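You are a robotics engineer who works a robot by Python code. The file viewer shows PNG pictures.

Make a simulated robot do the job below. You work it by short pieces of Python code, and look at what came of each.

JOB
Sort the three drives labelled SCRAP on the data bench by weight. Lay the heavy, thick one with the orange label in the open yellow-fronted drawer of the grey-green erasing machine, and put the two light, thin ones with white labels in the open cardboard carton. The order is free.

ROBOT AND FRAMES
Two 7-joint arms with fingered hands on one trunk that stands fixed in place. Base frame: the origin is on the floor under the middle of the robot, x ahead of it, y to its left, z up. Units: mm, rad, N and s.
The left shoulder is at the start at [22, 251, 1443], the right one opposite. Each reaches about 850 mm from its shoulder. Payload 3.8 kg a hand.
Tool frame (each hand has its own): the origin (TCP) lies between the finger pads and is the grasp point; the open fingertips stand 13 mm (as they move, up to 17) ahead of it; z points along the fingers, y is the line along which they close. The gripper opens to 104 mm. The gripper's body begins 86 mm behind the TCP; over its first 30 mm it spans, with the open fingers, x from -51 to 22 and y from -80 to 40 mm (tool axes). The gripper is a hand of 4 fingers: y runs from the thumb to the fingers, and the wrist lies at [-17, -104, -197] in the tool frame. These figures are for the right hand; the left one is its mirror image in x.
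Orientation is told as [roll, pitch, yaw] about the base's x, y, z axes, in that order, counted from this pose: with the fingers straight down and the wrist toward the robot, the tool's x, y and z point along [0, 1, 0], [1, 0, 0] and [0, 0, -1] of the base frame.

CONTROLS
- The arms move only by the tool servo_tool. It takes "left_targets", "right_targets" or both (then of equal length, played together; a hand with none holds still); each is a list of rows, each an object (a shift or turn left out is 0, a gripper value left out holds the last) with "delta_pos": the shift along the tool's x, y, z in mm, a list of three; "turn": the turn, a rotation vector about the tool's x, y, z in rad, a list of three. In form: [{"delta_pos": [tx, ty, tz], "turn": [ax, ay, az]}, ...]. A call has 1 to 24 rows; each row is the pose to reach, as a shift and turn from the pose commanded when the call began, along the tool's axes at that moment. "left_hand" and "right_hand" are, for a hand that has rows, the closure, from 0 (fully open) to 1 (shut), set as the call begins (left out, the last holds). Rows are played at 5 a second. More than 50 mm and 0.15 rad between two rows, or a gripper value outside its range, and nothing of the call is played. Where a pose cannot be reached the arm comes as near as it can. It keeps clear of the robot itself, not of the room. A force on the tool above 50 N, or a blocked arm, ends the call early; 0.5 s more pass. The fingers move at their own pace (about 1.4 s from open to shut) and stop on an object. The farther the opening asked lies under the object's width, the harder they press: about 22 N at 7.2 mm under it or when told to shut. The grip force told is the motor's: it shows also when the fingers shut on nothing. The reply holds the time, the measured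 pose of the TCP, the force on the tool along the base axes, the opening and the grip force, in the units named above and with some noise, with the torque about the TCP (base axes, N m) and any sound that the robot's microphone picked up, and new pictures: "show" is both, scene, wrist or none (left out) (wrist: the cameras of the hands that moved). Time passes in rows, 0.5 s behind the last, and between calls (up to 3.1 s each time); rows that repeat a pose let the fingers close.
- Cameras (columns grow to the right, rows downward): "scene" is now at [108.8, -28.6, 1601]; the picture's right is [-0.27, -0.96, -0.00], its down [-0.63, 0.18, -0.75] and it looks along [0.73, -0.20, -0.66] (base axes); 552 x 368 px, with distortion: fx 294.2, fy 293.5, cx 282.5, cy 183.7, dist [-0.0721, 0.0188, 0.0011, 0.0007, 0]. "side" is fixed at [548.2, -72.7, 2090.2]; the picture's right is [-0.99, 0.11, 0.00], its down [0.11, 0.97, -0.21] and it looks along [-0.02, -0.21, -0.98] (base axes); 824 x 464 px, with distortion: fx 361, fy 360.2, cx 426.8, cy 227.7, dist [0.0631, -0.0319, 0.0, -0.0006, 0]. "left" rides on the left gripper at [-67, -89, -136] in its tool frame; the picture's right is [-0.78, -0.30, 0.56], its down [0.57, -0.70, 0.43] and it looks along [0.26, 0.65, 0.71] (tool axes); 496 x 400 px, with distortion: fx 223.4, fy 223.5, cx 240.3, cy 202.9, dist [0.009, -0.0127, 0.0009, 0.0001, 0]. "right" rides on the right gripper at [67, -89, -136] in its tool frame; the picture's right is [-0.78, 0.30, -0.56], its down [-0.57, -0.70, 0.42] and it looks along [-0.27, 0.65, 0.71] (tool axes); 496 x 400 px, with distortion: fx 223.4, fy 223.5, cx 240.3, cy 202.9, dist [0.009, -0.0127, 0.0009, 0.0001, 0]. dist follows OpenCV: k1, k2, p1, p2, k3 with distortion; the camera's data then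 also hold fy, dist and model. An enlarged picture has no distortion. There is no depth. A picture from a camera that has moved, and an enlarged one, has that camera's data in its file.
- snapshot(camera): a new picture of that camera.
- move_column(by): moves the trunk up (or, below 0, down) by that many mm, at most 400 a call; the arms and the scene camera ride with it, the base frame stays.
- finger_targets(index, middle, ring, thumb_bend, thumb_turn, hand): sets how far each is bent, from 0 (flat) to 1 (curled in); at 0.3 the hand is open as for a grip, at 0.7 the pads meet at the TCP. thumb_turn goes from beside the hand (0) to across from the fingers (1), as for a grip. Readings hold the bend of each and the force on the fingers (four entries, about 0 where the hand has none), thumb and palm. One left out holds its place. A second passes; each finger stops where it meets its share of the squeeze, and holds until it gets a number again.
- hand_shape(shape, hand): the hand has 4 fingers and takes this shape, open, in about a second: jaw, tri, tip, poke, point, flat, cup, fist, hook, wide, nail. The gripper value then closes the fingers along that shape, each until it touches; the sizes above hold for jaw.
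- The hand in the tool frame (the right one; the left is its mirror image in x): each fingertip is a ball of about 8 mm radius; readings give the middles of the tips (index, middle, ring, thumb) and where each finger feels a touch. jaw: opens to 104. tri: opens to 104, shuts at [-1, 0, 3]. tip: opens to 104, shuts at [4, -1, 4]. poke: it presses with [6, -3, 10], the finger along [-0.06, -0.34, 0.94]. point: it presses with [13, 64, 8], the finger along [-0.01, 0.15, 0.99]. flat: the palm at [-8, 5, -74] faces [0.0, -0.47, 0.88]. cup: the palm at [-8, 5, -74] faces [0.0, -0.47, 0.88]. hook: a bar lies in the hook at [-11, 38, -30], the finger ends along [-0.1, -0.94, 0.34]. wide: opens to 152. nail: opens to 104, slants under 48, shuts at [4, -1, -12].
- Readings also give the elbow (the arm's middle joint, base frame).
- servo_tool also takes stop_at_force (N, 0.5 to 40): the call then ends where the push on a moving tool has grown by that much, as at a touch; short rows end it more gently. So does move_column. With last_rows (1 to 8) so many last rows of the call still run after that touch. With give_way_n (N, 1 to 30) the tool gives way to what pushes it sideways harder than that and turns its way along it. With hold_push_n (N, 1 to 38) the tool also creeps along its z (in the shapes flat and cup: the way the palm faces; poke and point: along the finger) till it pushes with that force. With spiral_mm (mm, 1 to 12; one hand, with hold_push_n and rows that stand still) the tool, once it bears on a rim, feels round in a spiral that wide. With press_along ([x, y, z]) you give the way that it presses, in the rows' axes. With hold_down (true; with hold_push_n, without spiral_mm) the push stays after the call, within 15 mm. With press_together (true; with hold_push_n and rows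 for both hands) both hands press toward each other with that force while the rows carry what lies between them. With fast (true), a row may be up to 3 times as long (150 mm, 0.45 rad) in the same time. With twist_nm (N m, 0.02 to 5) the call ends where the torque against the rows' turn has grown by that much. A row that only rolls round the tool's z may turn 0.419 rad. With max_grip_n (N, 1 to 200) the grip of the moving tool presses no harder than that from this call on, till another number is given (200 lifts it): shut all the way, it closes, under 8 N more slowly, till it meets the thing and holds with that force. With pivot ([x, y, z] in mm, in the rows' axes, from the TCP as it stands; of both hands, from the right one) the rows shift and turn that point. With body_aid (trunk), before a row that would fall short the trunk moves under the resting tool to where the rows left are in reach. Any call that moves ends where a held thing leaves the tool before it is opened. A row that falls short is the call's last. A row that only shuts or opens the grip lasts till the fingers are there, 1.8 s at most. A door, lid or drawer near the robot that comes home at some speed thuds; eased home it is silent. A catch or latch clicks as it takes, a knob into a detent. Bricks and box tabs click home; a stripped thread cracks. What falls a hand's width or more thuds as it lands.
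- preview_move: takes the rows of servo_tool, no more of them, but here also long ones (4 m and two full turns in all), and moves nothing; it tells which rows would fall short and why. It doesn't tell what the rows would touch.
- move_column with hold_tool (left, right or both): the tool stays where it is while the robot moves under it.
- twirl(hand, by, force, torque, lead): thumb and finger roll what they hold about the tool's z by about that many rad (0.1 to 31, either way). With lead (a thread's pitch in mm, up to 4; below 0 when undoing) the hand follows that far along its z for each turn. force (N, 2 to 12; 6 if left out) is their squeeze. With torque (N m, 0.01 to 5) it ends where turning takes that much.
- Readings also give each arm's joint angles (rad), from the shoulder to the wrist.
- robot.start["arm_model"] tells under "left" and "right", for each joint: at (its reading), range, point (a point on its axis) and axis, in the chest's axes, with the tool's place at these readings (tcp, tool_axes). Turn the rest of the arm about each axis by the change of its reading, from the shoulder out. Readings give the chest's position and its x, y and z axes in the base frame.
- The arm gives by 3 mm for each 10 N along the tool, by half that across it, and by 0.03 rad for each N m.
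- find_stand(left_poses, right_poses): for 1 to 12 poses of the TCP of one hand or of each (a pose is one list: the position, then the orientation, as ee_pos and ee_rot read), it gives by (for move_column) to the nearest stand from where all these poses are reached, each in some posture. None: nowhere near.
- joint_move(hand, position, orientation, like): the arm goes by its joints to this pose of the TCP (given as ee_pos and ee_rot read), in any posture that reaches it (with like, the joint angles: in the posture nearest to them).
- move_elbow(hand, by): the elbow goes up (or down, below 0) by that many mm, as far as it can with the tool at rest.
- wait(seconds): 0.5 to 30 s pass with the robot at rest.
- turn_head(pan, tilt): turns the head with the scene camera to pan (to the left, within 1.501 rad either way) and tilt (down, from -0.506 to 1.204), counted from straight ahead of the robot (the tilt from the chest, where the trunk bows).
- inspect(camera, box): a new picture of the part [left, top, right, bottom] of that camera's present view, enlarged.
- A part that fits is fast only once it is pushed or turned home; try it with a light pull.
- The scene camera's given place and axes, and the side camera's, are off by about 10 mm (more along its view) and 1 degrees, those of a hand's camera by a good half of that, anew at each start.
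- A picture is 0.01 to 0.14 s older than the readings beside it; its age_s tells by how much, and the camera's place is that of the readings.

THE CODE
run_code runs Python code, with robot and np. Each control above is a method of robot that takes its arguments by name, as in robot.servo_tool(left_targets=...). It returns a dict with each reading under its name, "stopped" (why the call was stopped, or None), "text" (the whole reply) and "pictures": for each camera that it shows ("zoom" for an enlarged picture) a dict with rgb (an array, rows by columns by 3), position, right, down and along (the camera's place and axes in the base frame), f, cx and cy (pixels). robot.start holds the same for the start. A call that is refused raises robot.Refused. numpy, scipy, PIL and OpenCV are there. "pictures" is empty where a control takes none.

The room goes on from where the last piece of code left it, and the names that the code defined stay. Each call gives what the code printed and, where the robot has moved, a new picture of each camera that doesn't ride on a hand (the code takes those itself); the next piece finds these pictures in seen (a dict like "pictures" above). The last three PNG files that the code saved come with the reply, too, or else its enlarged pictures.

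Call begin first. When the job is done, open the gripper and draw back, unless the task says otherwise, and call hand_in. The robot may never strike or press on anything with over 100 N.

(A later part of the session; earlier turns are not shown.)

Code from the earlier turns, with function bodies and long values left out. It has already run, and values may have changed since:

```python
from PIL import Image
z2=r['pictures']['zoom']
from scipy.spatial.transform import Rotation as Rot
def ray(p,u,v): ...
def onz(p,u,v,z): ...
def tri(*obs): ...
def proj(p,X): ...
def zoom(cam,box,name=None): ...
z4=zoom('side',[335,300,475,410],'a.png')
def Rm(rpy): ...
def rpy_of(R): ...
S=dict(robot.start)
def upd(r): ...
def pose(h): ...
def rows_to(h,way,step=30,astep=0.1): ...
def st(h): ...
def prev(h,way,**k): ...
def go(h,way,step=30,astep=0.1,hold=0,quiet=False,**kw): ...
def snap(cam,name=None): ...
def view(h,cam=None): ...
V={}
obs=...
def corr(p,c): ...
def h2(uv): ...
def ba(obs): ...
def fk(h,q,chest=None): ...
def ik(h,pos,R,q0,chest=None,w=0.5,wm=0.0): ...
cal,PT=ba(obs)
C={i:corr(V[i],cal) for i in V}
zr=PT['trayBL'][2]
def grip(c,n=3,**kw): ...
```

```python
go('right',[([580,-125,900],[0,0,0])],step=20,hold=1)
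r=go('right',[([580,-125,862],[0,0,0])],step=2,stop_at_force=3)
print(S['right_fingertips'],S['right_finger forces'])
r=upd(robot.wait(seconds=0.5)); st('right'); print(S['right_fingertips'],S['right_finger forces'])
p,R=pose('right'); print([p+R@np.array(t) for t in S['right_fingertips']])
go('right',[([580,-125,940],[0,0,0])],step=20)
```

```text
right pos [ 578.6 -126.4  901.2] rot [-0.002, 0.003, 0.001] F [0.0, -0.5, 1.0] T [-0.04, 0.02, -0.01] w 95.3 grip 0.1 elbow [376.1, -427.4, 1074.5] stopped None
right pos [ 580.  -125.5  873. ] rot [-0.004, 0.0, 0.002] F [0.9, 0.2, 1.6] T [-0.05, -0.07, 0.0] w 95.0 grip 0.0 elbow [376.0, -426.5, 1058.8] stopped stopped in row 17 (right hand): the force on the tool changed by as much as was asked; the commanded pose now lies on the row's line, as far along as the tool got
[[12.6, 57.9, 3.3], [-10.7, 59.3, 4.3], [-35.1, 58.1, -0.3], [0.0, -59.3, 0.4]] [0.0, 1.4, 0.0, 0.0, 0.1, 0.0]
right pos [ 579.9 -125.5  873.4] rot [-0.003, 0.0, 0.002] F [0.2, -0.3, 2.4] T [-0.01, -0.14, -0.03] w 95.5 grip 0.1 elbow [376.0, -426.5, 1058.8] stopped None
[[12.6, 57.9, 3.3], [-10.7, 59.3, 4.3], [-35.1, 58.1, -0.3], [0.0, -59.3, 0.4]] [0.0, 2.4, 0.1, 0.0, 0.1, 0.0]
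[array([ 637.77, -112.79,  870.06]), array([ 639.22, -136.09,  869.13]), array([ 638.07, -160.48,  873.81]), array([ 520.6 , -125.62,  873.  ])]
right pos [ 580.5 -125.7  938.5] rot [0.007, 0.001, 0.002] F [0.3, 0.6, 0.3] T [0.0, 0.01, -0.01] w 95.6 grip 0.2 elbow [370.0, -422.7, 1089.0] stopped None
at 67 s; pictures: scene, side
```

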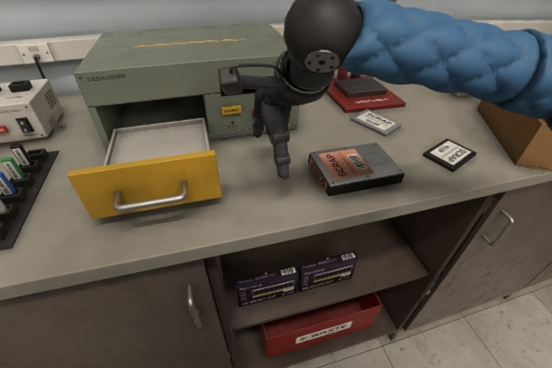

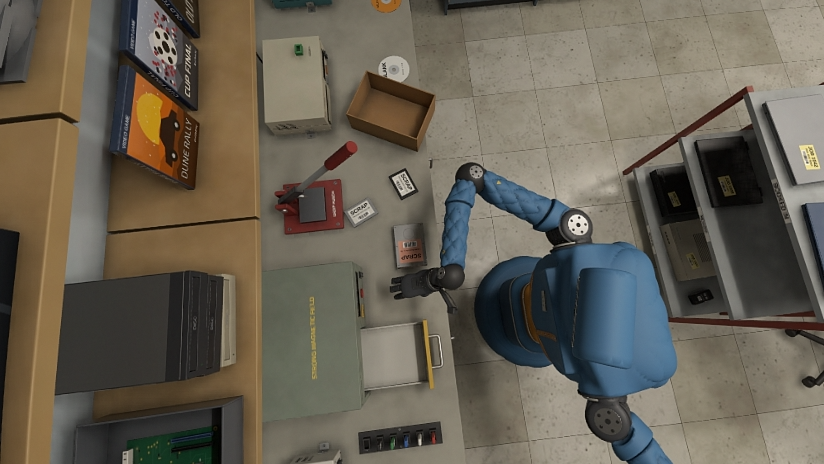

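```python
TZ=861.2
go('right',[([578.5,-282,945],[0,0,0])],right_hand=0.13,hold=2)
go('right',[([578.5,-282,900],[0,0,0])],step=10,hold=2,stop_at_force=4)
V[8]=view('right'); Image.fromarray(V[8]['rgb']).resize((992,800),Image.LANCZOS).save('a.png')
zoom('scene',[280,100,440,210],'b.png'); zoom('side',[360,200,480,290],'c.png')
print(S['right_fingertips'])
```

```text
right pos [ 577.6 -279.7  946.2] rot [-0.002, 0.005, 0.002] F [0.1, 0.9, 0.5] T [-0.06, 0.01, 0.02] w 133.0 grip 0.0 elbow [285.0, -517.6, 1074.0] stopped None
right pos [ 580.8 -284.5  899.3] rot [-0.005, -0.003, 0.002] F [-0.4, 0.1, -0.3] T [0.0, 0.01, 0.02] w 133.0 grip 0.0 elbow [276.1, -521.9, 1059.0] stopped None
[[13.8, 72.9, -5.8], [-10.5, 73.4, -4.9], [-35.8, 73.5, -8.6], [0.1, -75.1, -5.9]]
at 74 s; pictures: scene, side, a.png, b.png, c.png
```

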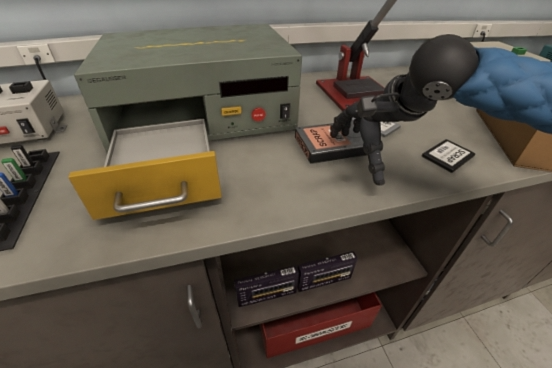

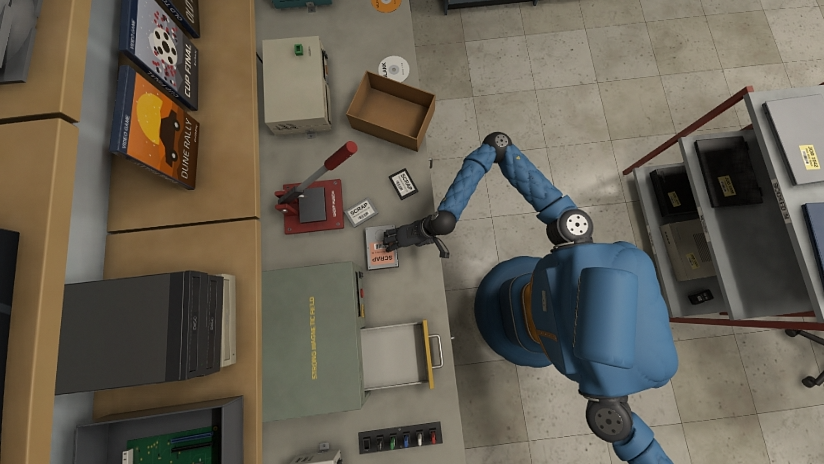

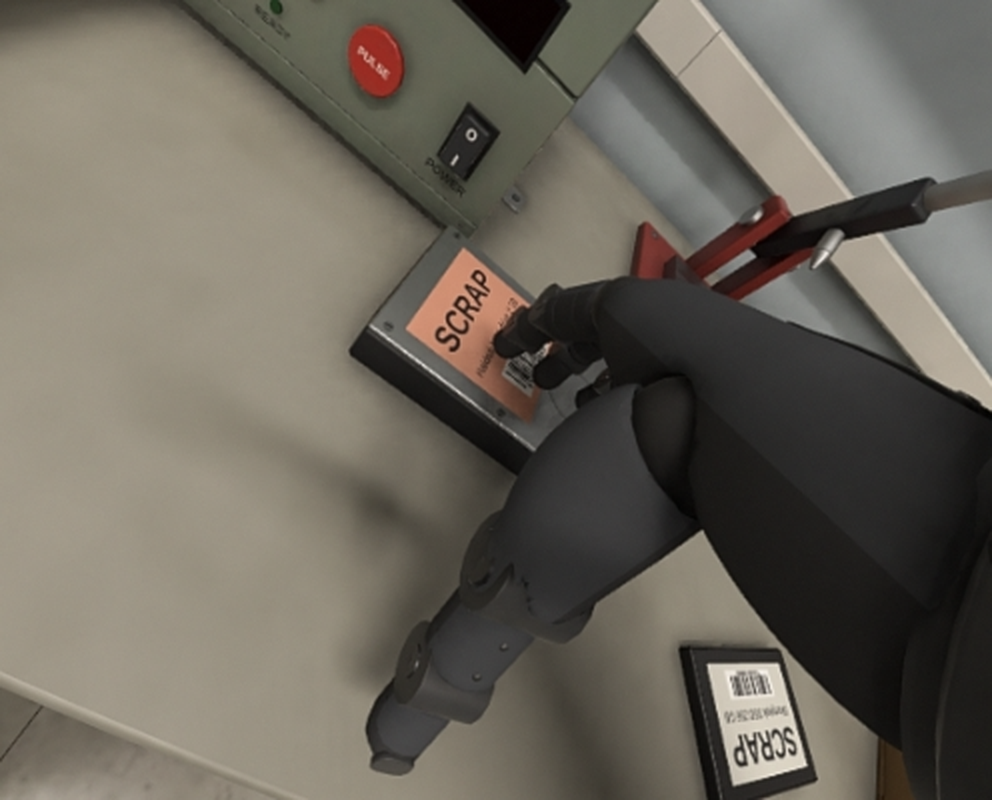

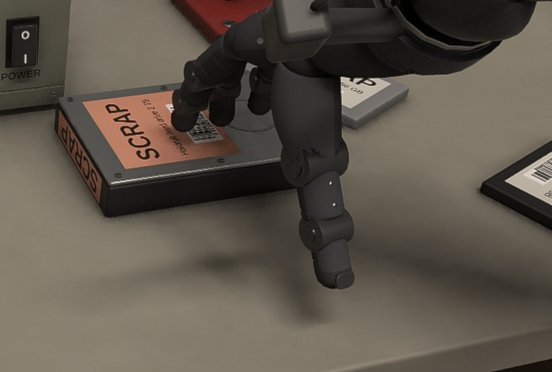

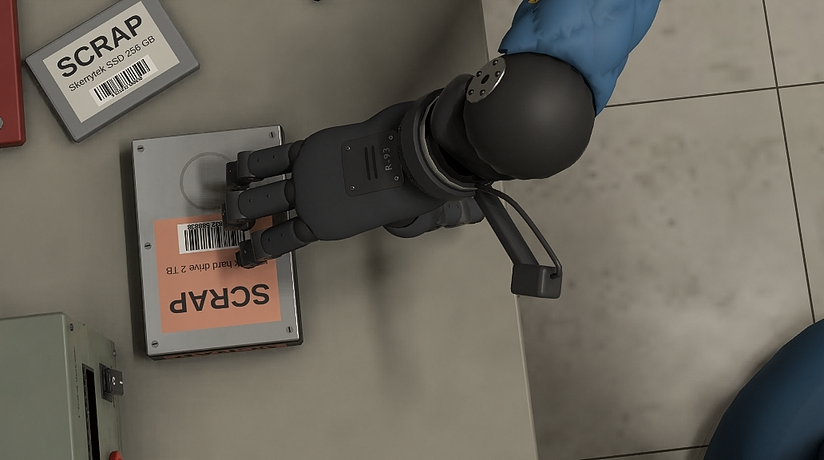

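```python
print(S['text'])
CMD={}
_pose=pose
def cpose(h):
    p,R=_pose(h)
    if h in CMD:
        q,Q=CMD[h]
        if np.linalg.norm(p-q)<6 and np.linalg.norm(Rot.from_matrix(R.T@Q).as_rotvec())<0.04: return q,Q
    return p,R
def rows_to(h,way,step=30,astep=0.1):
    p0,Rr=cpose(h); p,R=p0,Rr; rows=[]
    for q,rpy in way:
        q=np.array(q,float); Q=R if rpy is None else (Rm(rpy) if np.ndim(rpy)==1 else rpy)
        rv=Rot.from_matrix(R.T@Q).as_rotvec()
        n=max(1,int(np.ceil(max(np.linalg.norm(q-p)/step,np.linalg.norm(rv)/astep)-1e-6)))
        for i in range(1,n+1):
            pi=p+(q-p)*i/n; Ri=R@Rot.from_rotvec(rv*i/n).as_matrix()
            rows.append({'delta_pos':(Rr.T@(pi-p0)).tolist(),'turn':Rot.from_matrix(Rr.T@Ri).as_rotvec().tolist()})
        p,R=q,Q
    rows_to.end=(p,R)
    return rows
def go(h,way,step=30,astep=0.1,hold=0,quiet=False,**kw):
    rows=rows_to(h,way,step,astep); end=rows_to.end; rows+= [rows[-1]]*hold
    assert len(rows)<=24,len(rows)
    r=upd(robot.servo_tool(**{h+'_targets':rows},**kw))
    if r['stopped'] is None and 'hold_push_n' not in kw: CMD[h]=end
    else: CMD.pop(h,None)
    if not quiet: st(h)
    ex=[l for l in r['text'].split('\n') if not l.startswith(('left_','right_','time','trunk','chest','head'))]
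    if ex: print('   >>',ex)
    return r
upd(robot.wait(seconds=1)); st('right')
go('right',[([580,-284,980],[0,0,0]),([560,-340,1000],[0,0,0.2])],hold=2)
V[9]=view('right'); Image.fromarray(V[9]['rgb']).resize((992,800),Image.LANCZOS).save('a.png')
z10=zoom('side',[320,150,460,290],'b.png')
```

```text
time: 73.6
left_ee_pos: [328.1, 400.8, 956.3]
left_ee_rot: [-0.007, 0.098, 0.0]
left_ft_force: [-0.1, -0.1, 0.7]
left_mean force: [0.16, 0.02, -0.17]
left_wrist_torque: [0.03, 0.0, -0.02]
left_width: 103.5
left_finger_force: 0.1
left_shape: jaw
left_bend: [0.3, 0.3, 0.3, 0.3, 0.98]
left_finger forces: [0.1, 0.1, 0.1, 0.0, 0.1, 0.0]
left_fingertips: [[-11.8, 58.8, 2.5], [10.9, 59.9, 4.4], [35.3, 60.2, 0.0], [0.2, -59.5, 1.5]]
left_joint angles: [1.323, 2.183, -0.744, 2.517, -1.321, 1.103, -2.634]
left_elbow: [-37.6, 525.2, 1142.9]
right_ee_pos: [580.8, -284.5, 899.3]
right_ee_rot: [-0.005, -0.003, 0.002]
right_ft_force: [-0.4, 0.1, -0.3]
right_mean force: [0.04, 0.43, -0.28]
right_wrist_torque: [0.0, 0.01, 0.02]
right_width: 133.0
right_finger_force: 0.0
right_shape: wide
right_bend: [0.22, 0.22, 0.2, 0.0, 0.97]
right_finger forces: [0.1, 0.1, 0.0, 0.0, 0.1, 0.1]
right_fingertips: [[13.8, 72.9, -5.8], [-10.5, 73.4, -4.9], [-35.8, 73.5, -8.6], [0.1, -75.1, -5.9]]
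right_joint angles: [1.861, 1.093, -1.482, 2.04, 1.124, -1.314, 0.99]
right_elbow: [276.1, -521.9, 1059.0]
right joints allow a turn about the tool's z of: [2.443, -3.491]
trunk travel left (down, up): [-198.0, 558.0]
chest position: [87.7, 0.1, 1049.8]
chest axes: [[0.9741, 0.0, -0.2259], [0.0, 1.0, -0.0002], [0.2259, 0.0002, 0.9741]]
head pan, tilt: [-0.302, 0.698]
right pos [ 580.9 -283.3  899. ] rot [-0.005, -0.003, 0.002] F [0.0, -0.3, -0.6] T [0.0, 0.02, -0.02] w 133.0 grip 0.0 elbow [277.3, -522.2, 1055.7] stopped None
right pos [ 558.8 -340.3 1000.4] rot [0.003, -0.005, 0.195] F [-0.1, -0.5, -0.6] T [0.0, 0.04, 0.02] w 133.0 grip 0.0 elbow [237.1, -543.8, 1078.2] stopped None
   >> ["right joints allow a turn about the tool's z of: [2.793, -2.094]"]
at 76 s; pictures: scene, side, a.png, b.png
```

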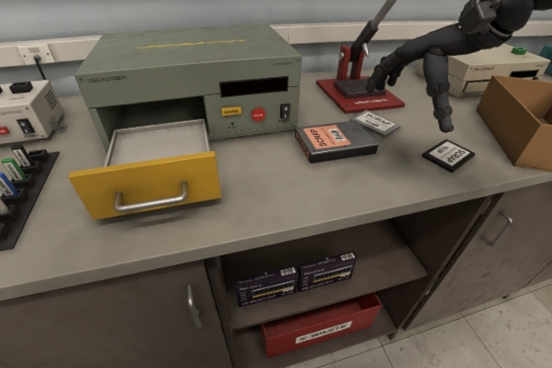

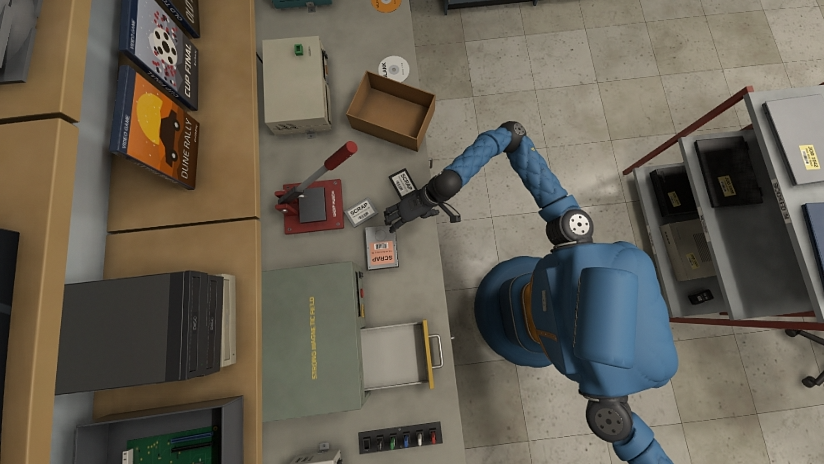

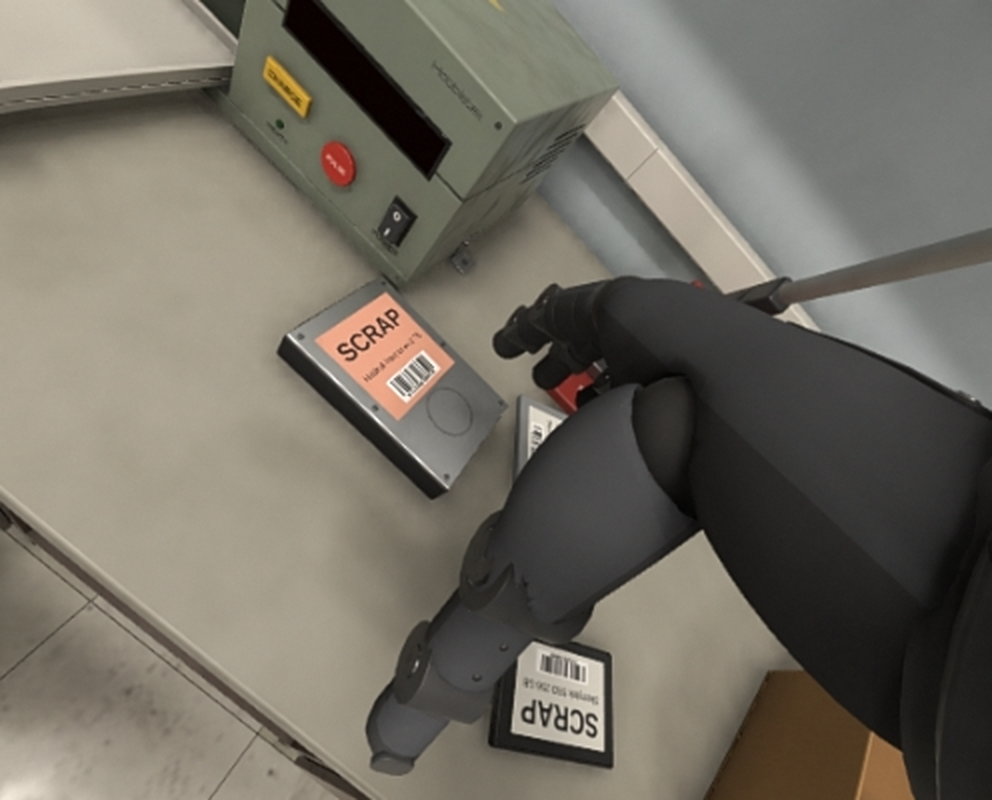

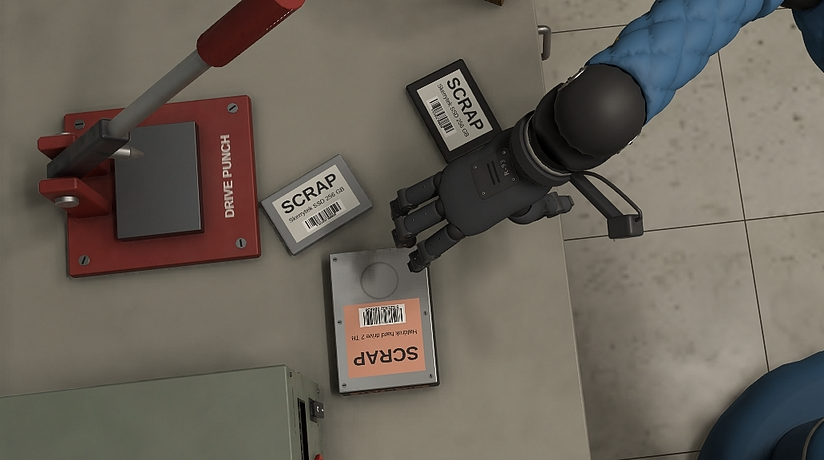

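```python
C={i:corr(V[i],cal) for i in V}
zt=887.6
print('V9',[onz(C[9],*h2(q),zt) for q in [(301,336),(375,408),(446,476),(501,405),(383,282)]])
print('V8',[onz(C[8],*h2(q),zt) for q in [(388,326),(501,412),(457,235)]])
old=[onz(z2,*q,zt) for q in [(441,380),(433,317),(428,254),(527,370)]]
new=[onz(z10,*q,zt) for q in [(343,385),(339,322),(336,259),(430,378)]]
print(old,new,np.array(new)-old)
print('machine checks',onz(C[9],*h2((280,124)),PT['H'][2]),PT['H'])
print('bracket',tri((C[9],*h2((462,260))),(C[2],*h2((453,280))),(C[8],*h2((516,201)))))
print(robot.find_stand(right_poses=[[673,-285,876,0,0,0]])['text'])
prev('right',[([673,-285,960],[0,0,0]),([673,-285,876],[0,0,0])])
```

```text
V9 [array([ 633.23, -218.4 ,  887.6 ]), array([ 632.2 , -283.89,  887.6 ]), array([ 631.84, -349.94,  887.6 ]), array([ 719.21, -352.57,  887.6 ]), array([ 722.94, -218.06,  887.6 ])]
V8 [array([ 632.29, -219.24,  887.6 ]), array([ 632.26, -285.05,  887.6 ]), array([ 722.14, -219.95,  887.6 ])]
[array([ 625.06, -211.15,  887.6 ]), array([ 626.89, -276.36,  887.6 ]), array([ 625.68, -342.71,  887.6 ]), array([ 537.33, -211.33,  887.6 ])] [array([ 724.14, -217.39,  887.6 ]), array([ 723.01, -282.15,  887.6 ]), array([ 720.84, -348.26,  887.6 ]), array([ 635.94, -214.44,  887.6 ])] [[99.08 -6.24  0.  ]
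 [96.12 -5.79  0.  ]
 [95.16 -5.56  0.  ]
 [98.61 -3.11  0.  ]]
machine checks [750.07 -81.38 902.17] [748.72 -83.73 902.17]
bracket (array([ 837.2 , -240.34,  873.62]), [2.8, 1.7, 2.2])
by: 0.0
every row is in reach
right fingertips at the last pose, as now bent (base frame): [[745.0, -272.0, 883.0], [746.0, -297.0, 882.0], [746.0, -322.0, 886.0], [597.0, -285.0, 883.0]]
at 76 s; pictures: scene, side
```

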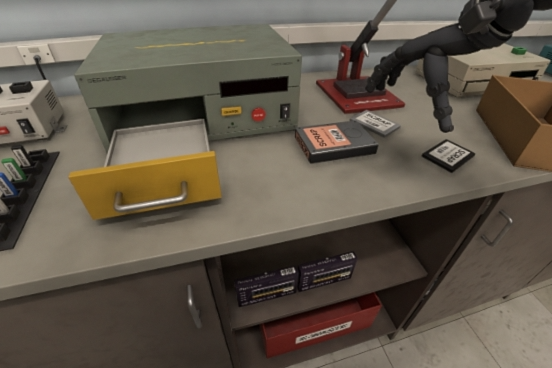

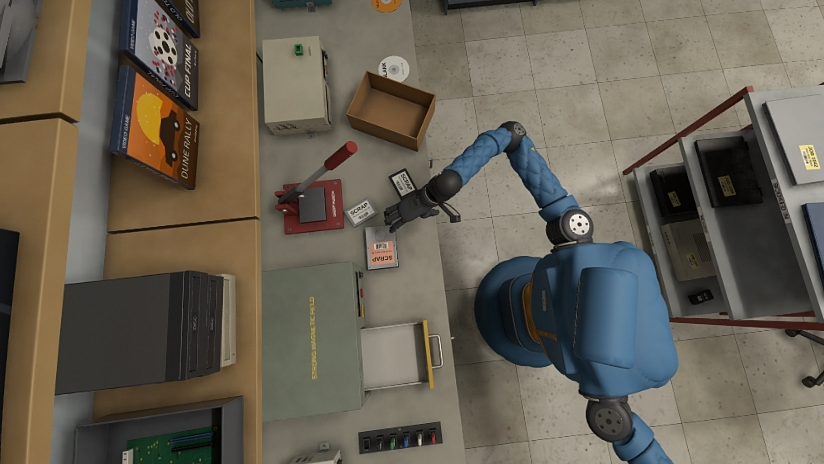

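```python
YH=-0.018
go('right',[([676.7,-286,950],[0,0,YH])],hold=1,right_hand=0.15)
go('right',[([676.7,-286,905],[0,0,YH])],step=10,hold=2,stop_at_force=4)
V[10]=view('right'); Image.fromarray(V[10]['rgb']).resize((992,800),Image.LANCZOS).save('a.png')
zoom('scene',[270,90,430,200],'b.png'); zoom('side',[330,200,450,290],'c.png')
print(S['right_fingertips'])
```

```text
right pos [ 675.3 -286.2  952.2] rot [-0.001, -0.006, -0.021] F [-0.4, 0.4, 0.3] T [-0.01, -0.01, 0.03] w 132.1 grip 0.1 elbow [334.2, -478.3, 1079.9] stopped None
   >> ["right joints allow a turn about the tool's z of: [1.92, -1.571]"]
right pos [ 675.6 -286.5  905.5] rot [-0.001, -0.006, -0.021] F [-0.7, 0.0, 0.2] T [0.02, -0.02, -0.03] w 132.1 grip 0.0 elbow [330.9, -484.7, 1060.2] stopped None
   >> ["right joints allow a turn about the tool's z of: [2.094, -1.745]"]
[[14.2, 70.4, -5.2], [-11.2, 73.1, -3.9], [-35.9, 72.2, -8.3], [0.3, -72.8, -4.6]]
at 80 s; pictures: scene, side, a.png, b.png, c.png
```

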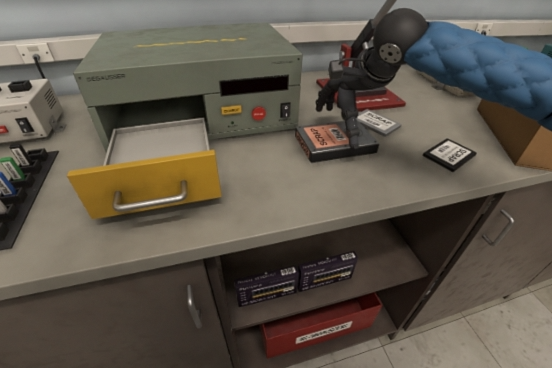

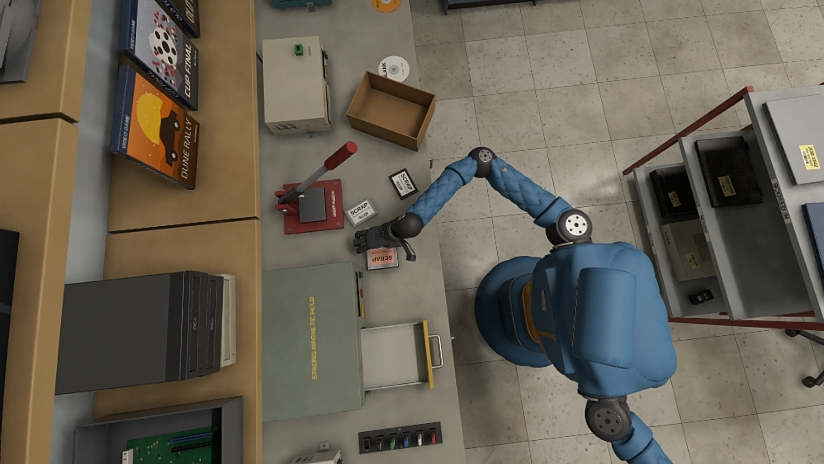

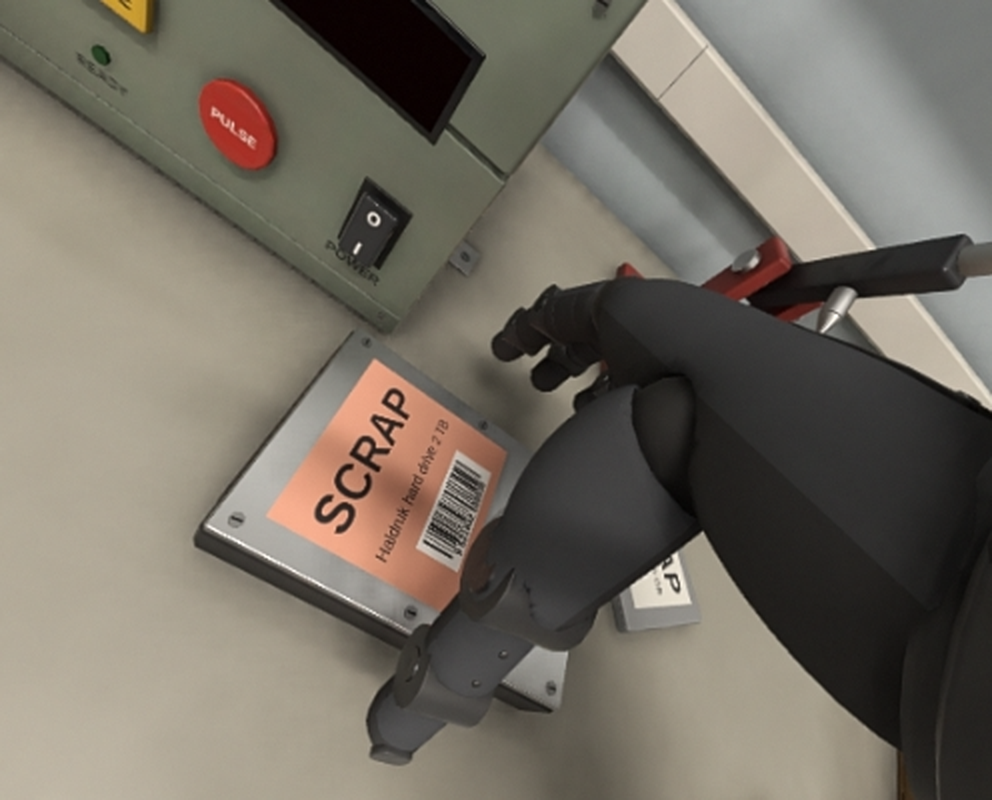

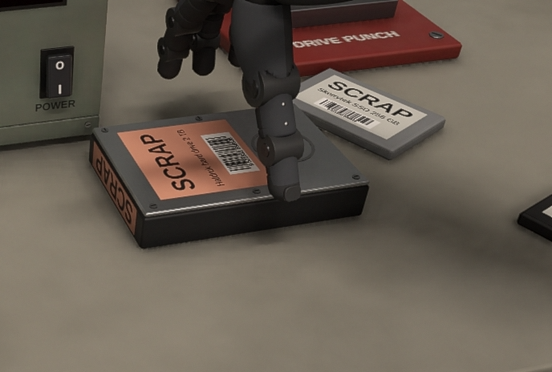

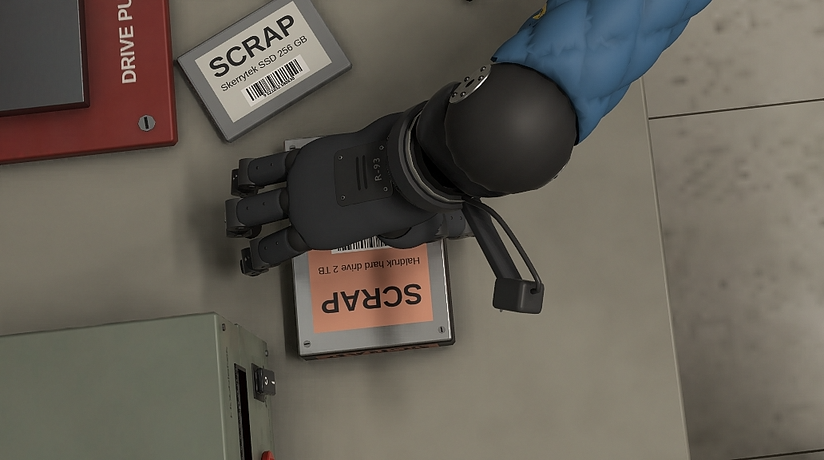

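```python
C[10]=corr(V[10],cal)
print('V10',[onz(C[10],*h2(q),zt) for q in [(236,519),(411,612),(551,689),(366,342),(483,425)]])
r=go('right',[([677,-285.5,875.5],[0,0,YH])],step=6,hold=1,stop_at_force=4)
if r['stopped'] is None:
    grip(0.26,n=3); r=grip(0.6,n=6); st('right')
V[11]=view('right'); Image.fromarray(V[11]['rgb']).resize((992,800),Image.LANCZOS).save('a.png')
zoom('scene',[270,90,430,200],'b.png')
```

```text
V10 [array([ 630.92, -219.7 ,  887.6 ]), array([ 630.45, -285.18,  887.6 ]), array([ 629.2 , -351.74,  887.6 ]), array([ 719.37, -220.55,  887.6 ]), array([ 719.04, -286.2 ,  887.6 ])]
right pos [ 676.4 -285.5  876.3] rot [-0.001, -0.006, -0.021] F [-0.1, 0.1, -0.1] T [-0.01, -0.02, 0.0] w 132.1 grip 0.0 elbow [328.3, -483.2, 1051.0] stopped None
   >> ["right joints allow a turn about the tool's z of: [2.094, -1.745]"]
0.26 w 113.6 f 0.2 [[11.3, 61.0, 1.5], [-11.5, 62.2, 1.7], [-35.2, 63.3, -2.7], [0.6, -60.0, 0.0]] [0.0, 0.0, 0.0, 0.0, 0.0, 0.1] None
0.6 w 97.1 f 21.6 [[12.7, 57.1, 3.5], [-10.8, 56.9, 3.4], [-35.6, 57.2, -0.8], [0.5, -58.0, 2.0]] [11.9, 6.5, 4.3, 0.0, 24.1, 0.1] None
right pos [ 676.4 -285.3  876.2] rot [-0.001, -0.005, -0.019] F [-1.6, -0.5, 3.0] T [0.01, -0.04, 0.02] w 97.1 grip 21.6 elbow [328.3, -483.2, 1051.0] stopped None
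at 85 s; pictures: scene, side, a.png, b.png
```

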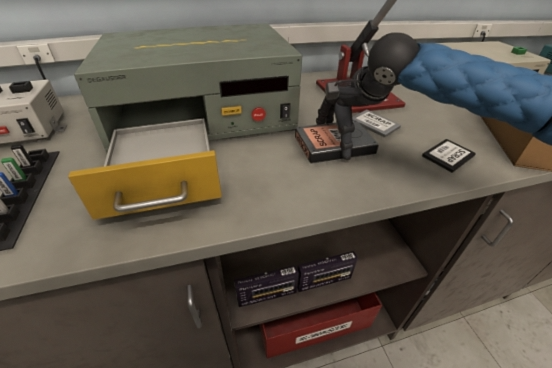

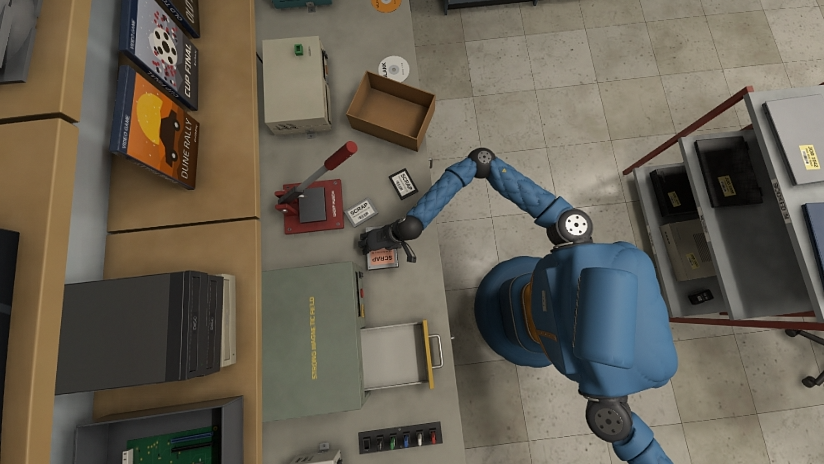

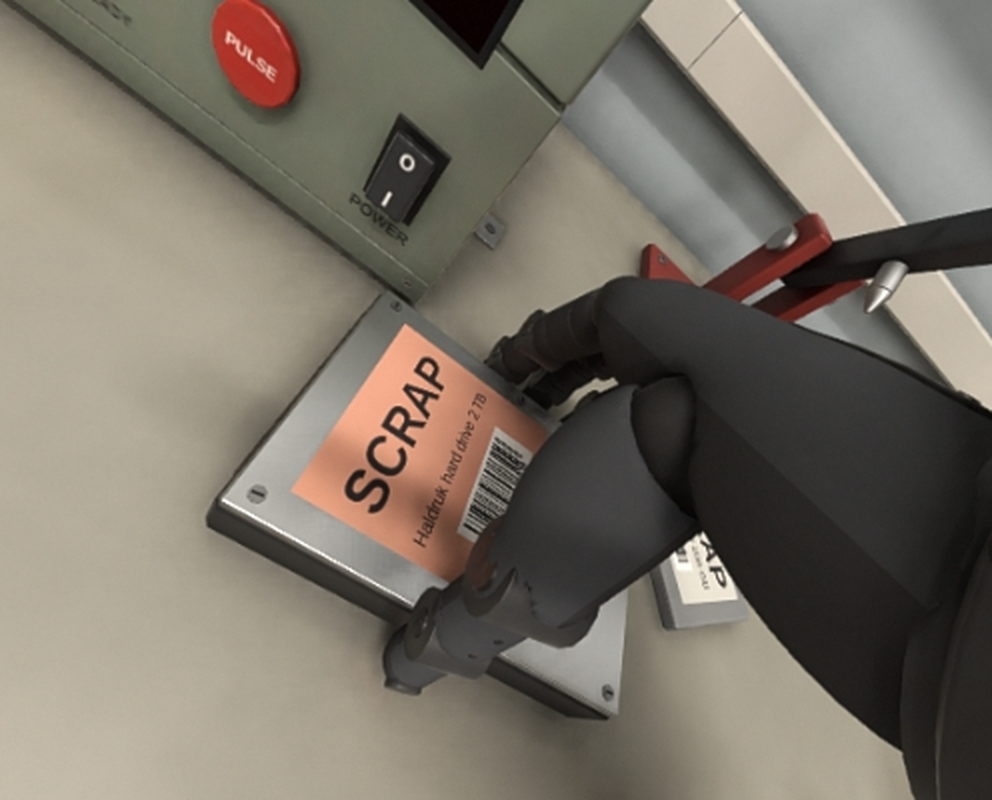

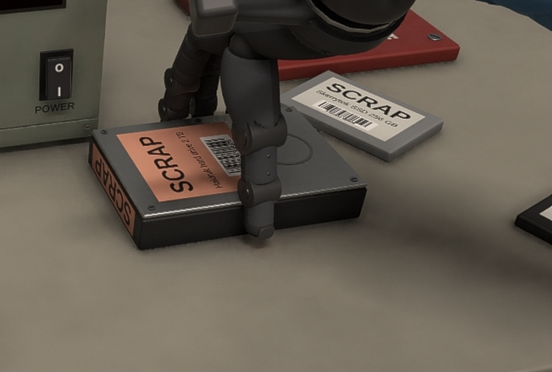

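```python
go('right',[([675,-285.5,900],[0,0,YH])],step=4,hold=3)
r=upd(robot.wait(seconds=1)); print(r['text'][r['text'].find('right_ee_pos'):])
V[12]=view('right'); Image.fromarray(V[12]['rgb']).resize((992,800),Image.LANCZOS).save('a.png')
zoom('scene',[270,90,430,200],'b.png')
```

```text
right pos [ 674.  -287.1  900.2] rot [-0.002, -0.006, -0.021] F [0.6, -0.4, -6.7] T [-0.01, 0.01, 0.02] w 96.6 grip 21.9 elbow [330.0, -482.1, 1058.8] stopped None
   >> ["right joints allow a turn about the tool's z of: [2.094, -1.745]"]
right_ee_pos: [673.9, -287.0, 899.9]
right_ee_rot: [-0.002, -0.004, -0.021]
right_ft_force: [0.0, -0.4, -5.0]
right_mean force: [-0.1, 0.03, -5.97]
right_wrist_torque: [-0.02, -0.01, 0.01]
right_width: 96.6
right_finger_force: 22.0
right_shape: wide
right_bend: [0.33, 0.32, 0.32, 0.3, 0.98]
right_finger forces: [11.4, 7.0, 4.0, 0.0, 21.4, 0.1]
right_fingertips: [[12.7, 57.1, 3.5], [-10.8, 56.9, 3.4], [-35.6, 57.2, -0.8], [0.5, -58.0, 2.0]]
right_touch: [[11.8, 50.5, -8.0], [-11.0, 50.5, 4.4], [-35.1, 50.8, -0.3], [0.2, -50.3, -8.3]]
right_joint angles: [1.848, 0.887, -1.48, 1.639, 1.145, -1.237, 0.827]
right_elbow: [330.0, -482.1, 1058.8]
trunk travel left (down, up): [-198.0, 558.0]
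chest position: [87.9, 0.1, 1047.9]
chest axes: [[0.9737, 0.0, -0.2277], [0.0, 1.0, 0.0], [0.2277, 0.0, 0.9737]]
head pan, tilt: [-0.302, 0.698]
at 88 s; pictures: scene, side, a.png, b.png
```

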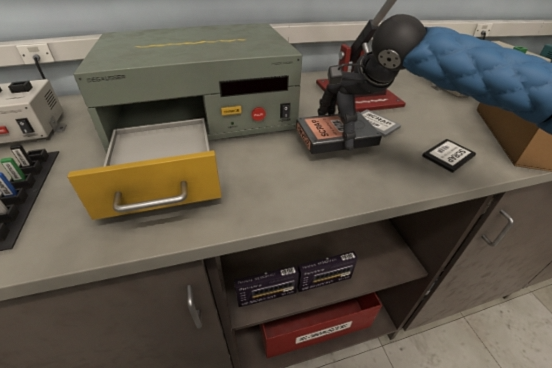

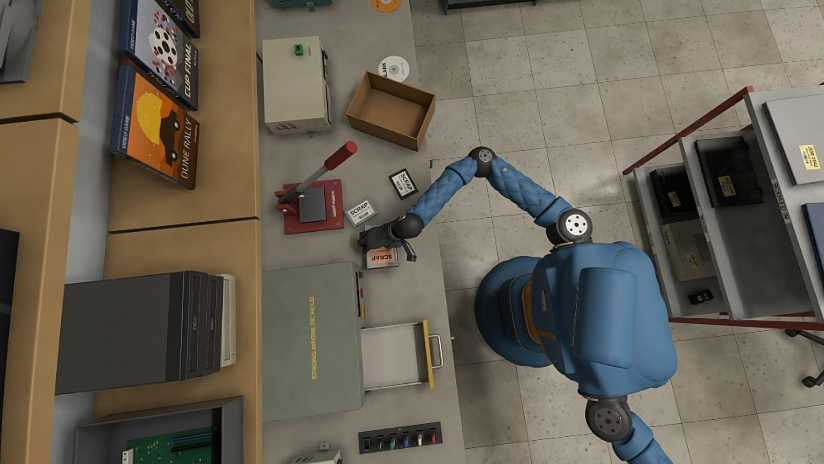

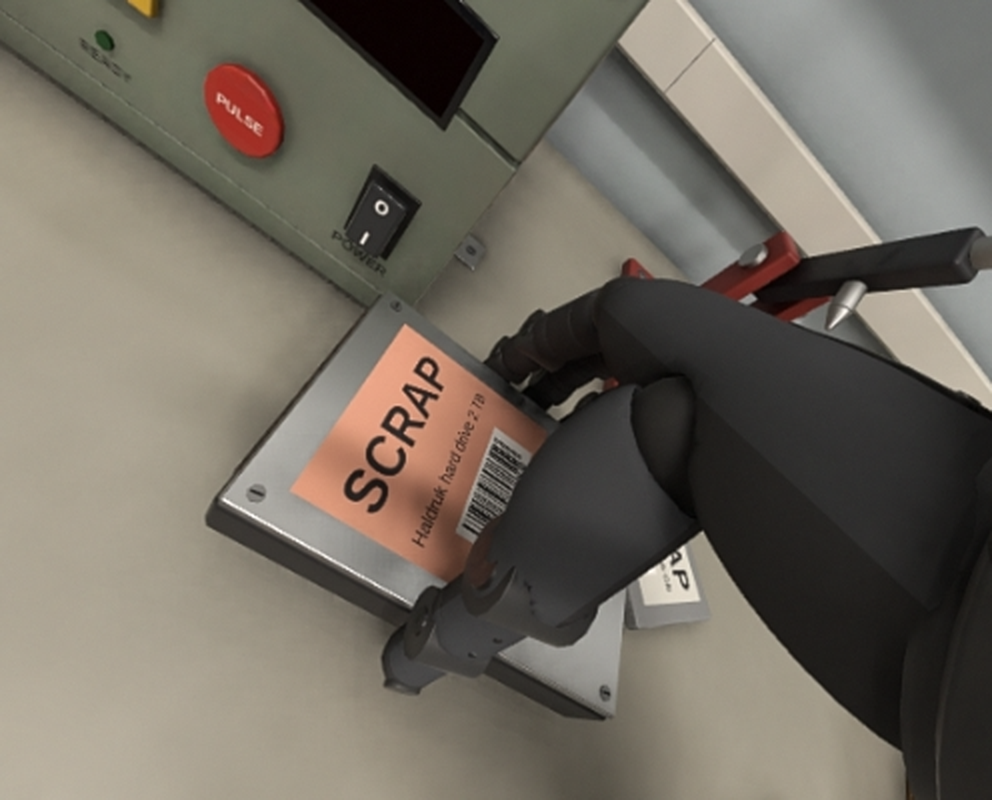

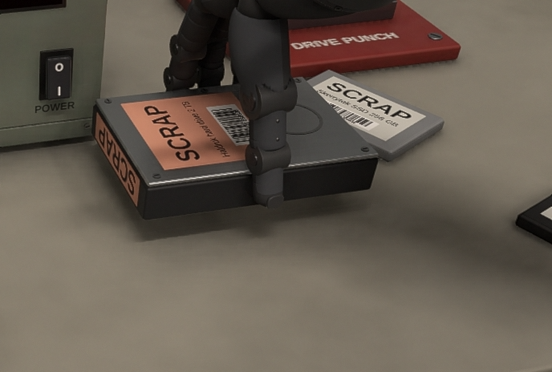

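```python
way=[([640,-285,930],[0,0,YH]),([635,-270,1000],[0,0,0])]
go('right',way,step=12)
way=[([640,-100,1000],[0,0,0]),([652,62,1000],[0,0,0])]
prev('right',way,step=18)
go('right',way,step=18,hold=2)
V[13]=view('right'); Image.fromarray(V[13]['rgb']).resize((992,800),Image.LANCZOS).save('a.png')
zoom('scene',[50,50,250,230],'b.png'); zoom('side',[335,300,475,410],'c.png')
```

```text
right pos [ 633.8 -271.6 1001.8] rot [0.0, -0.002, -0.005] F [0.4, -0.3, -6.0] T [0.0, 0.01, 0.02] w 96.8 grip 21.6 elbow [323.1, -484.6, 1101.8] stopped None
   >> ["right joints allow a turn about the tool's z of: [2.094, -1.92]"]
every row is in reach
right fingertips at the last pose, as now bent (base frame): [[709.0, 73.0, 999.0], [709.0, 50.0, 998.0], [709.0, 26.0, 1002.0], [594.0, 61.0, 1000.0]]
right pos [ 652.1   60.6 1003.4] rot [0.0, -0.002, -0.005] F [0.5, 0.4, -5.8] T [-0.01, -0.01, 0.03] w 92.0 grip 22.1 elbow [413.0, -219.0, 1134.0] stopped None
   >> ["right joints allow a turn about the tool's z of: [0.698, -1.571]"]
at 96 s; pictures: scene, side, a.png, b.png, c.png
```

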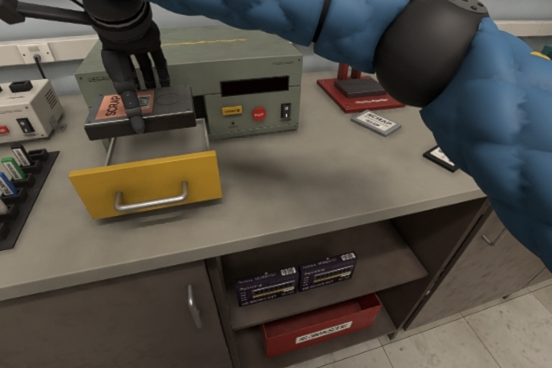

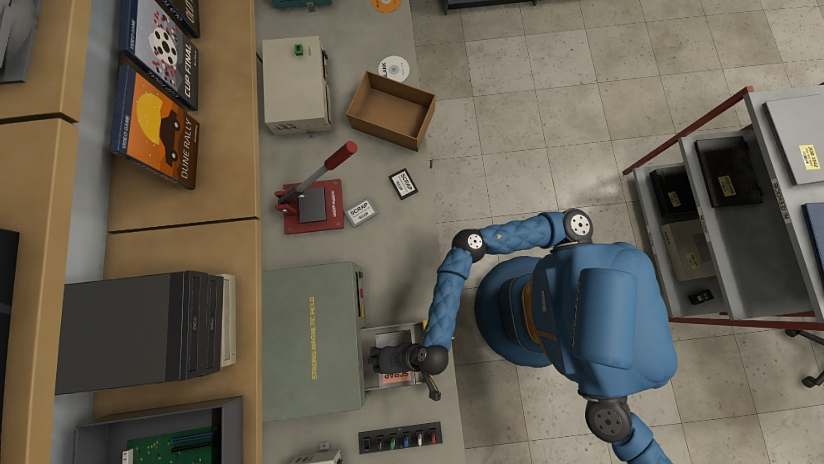

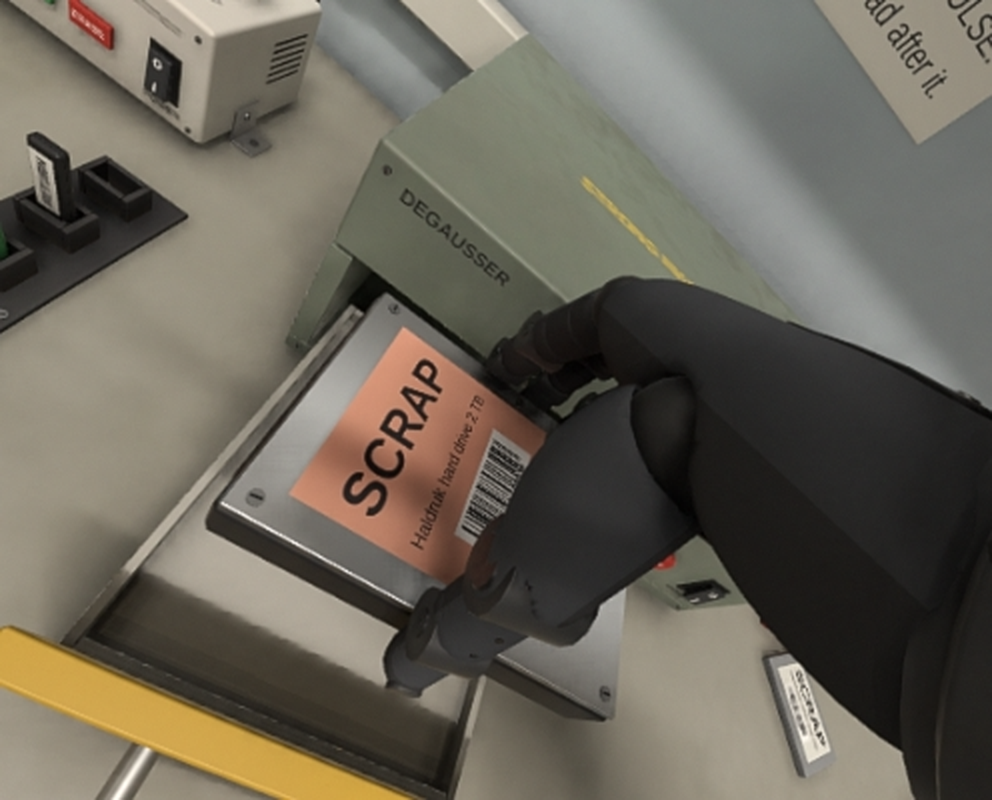

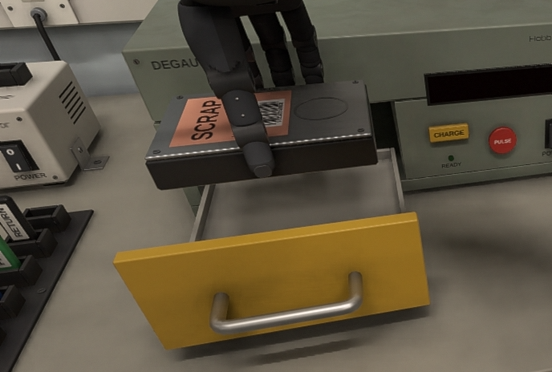

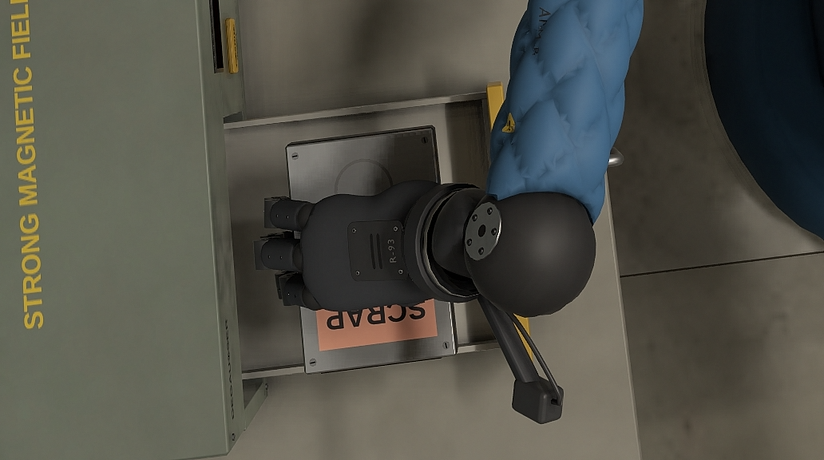

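```python
print('hdd',[onz(z4,*q,1014.5) for q in [(287,145),(433,128),(453,353),(305,372)]])
print('tray',[onz(z4,*q,903) for q in [(226,122),(486,93),(511,348),(245,378)]])
r=go('right',[([653,62,928],[0,0,0.003])],step=6,hold=2,stop_at_force=3)
V[14]=view('right'); Image.fromarray(V[14]['rgb']).resize((992,800),Image.LANCZOS).save('a.png')
zoom('scene',[50,50,250,230],'b.png'); zoom('side',[335,300,475,410],'c.png')
```

```text
hdd [array([ 702.39,   -9.77, 1014.5 ]), array([ 603.44,   -9.57, 1014.5 ]), array([ 605.22,  133.54, 1014.5 ]), array([ 702.73,  134.11, 1014.5 ])]
tray [array([762.21, -24.89, 903.  ]), array([567.08, -23.66, 903.  ]), array([569.01, 156.32, 903.  ]), array([762.14, 154.65, 903.  ])]
right pos [652.6  61.7 928.7] rot [0.0, -0.002, -0.005] F [0.4, -0.6, -7.6] T [-0.02, -0.02, -0.04] w 92.0 grip 21.9 elbow [423.0, -232.5, 1099.7] stopped None
   >> ["right joints allow a turn about the tool's z of: [0.873, -1.745]"]
at 100 s; pictures: scene, side, a.png, b.png, c.png
```

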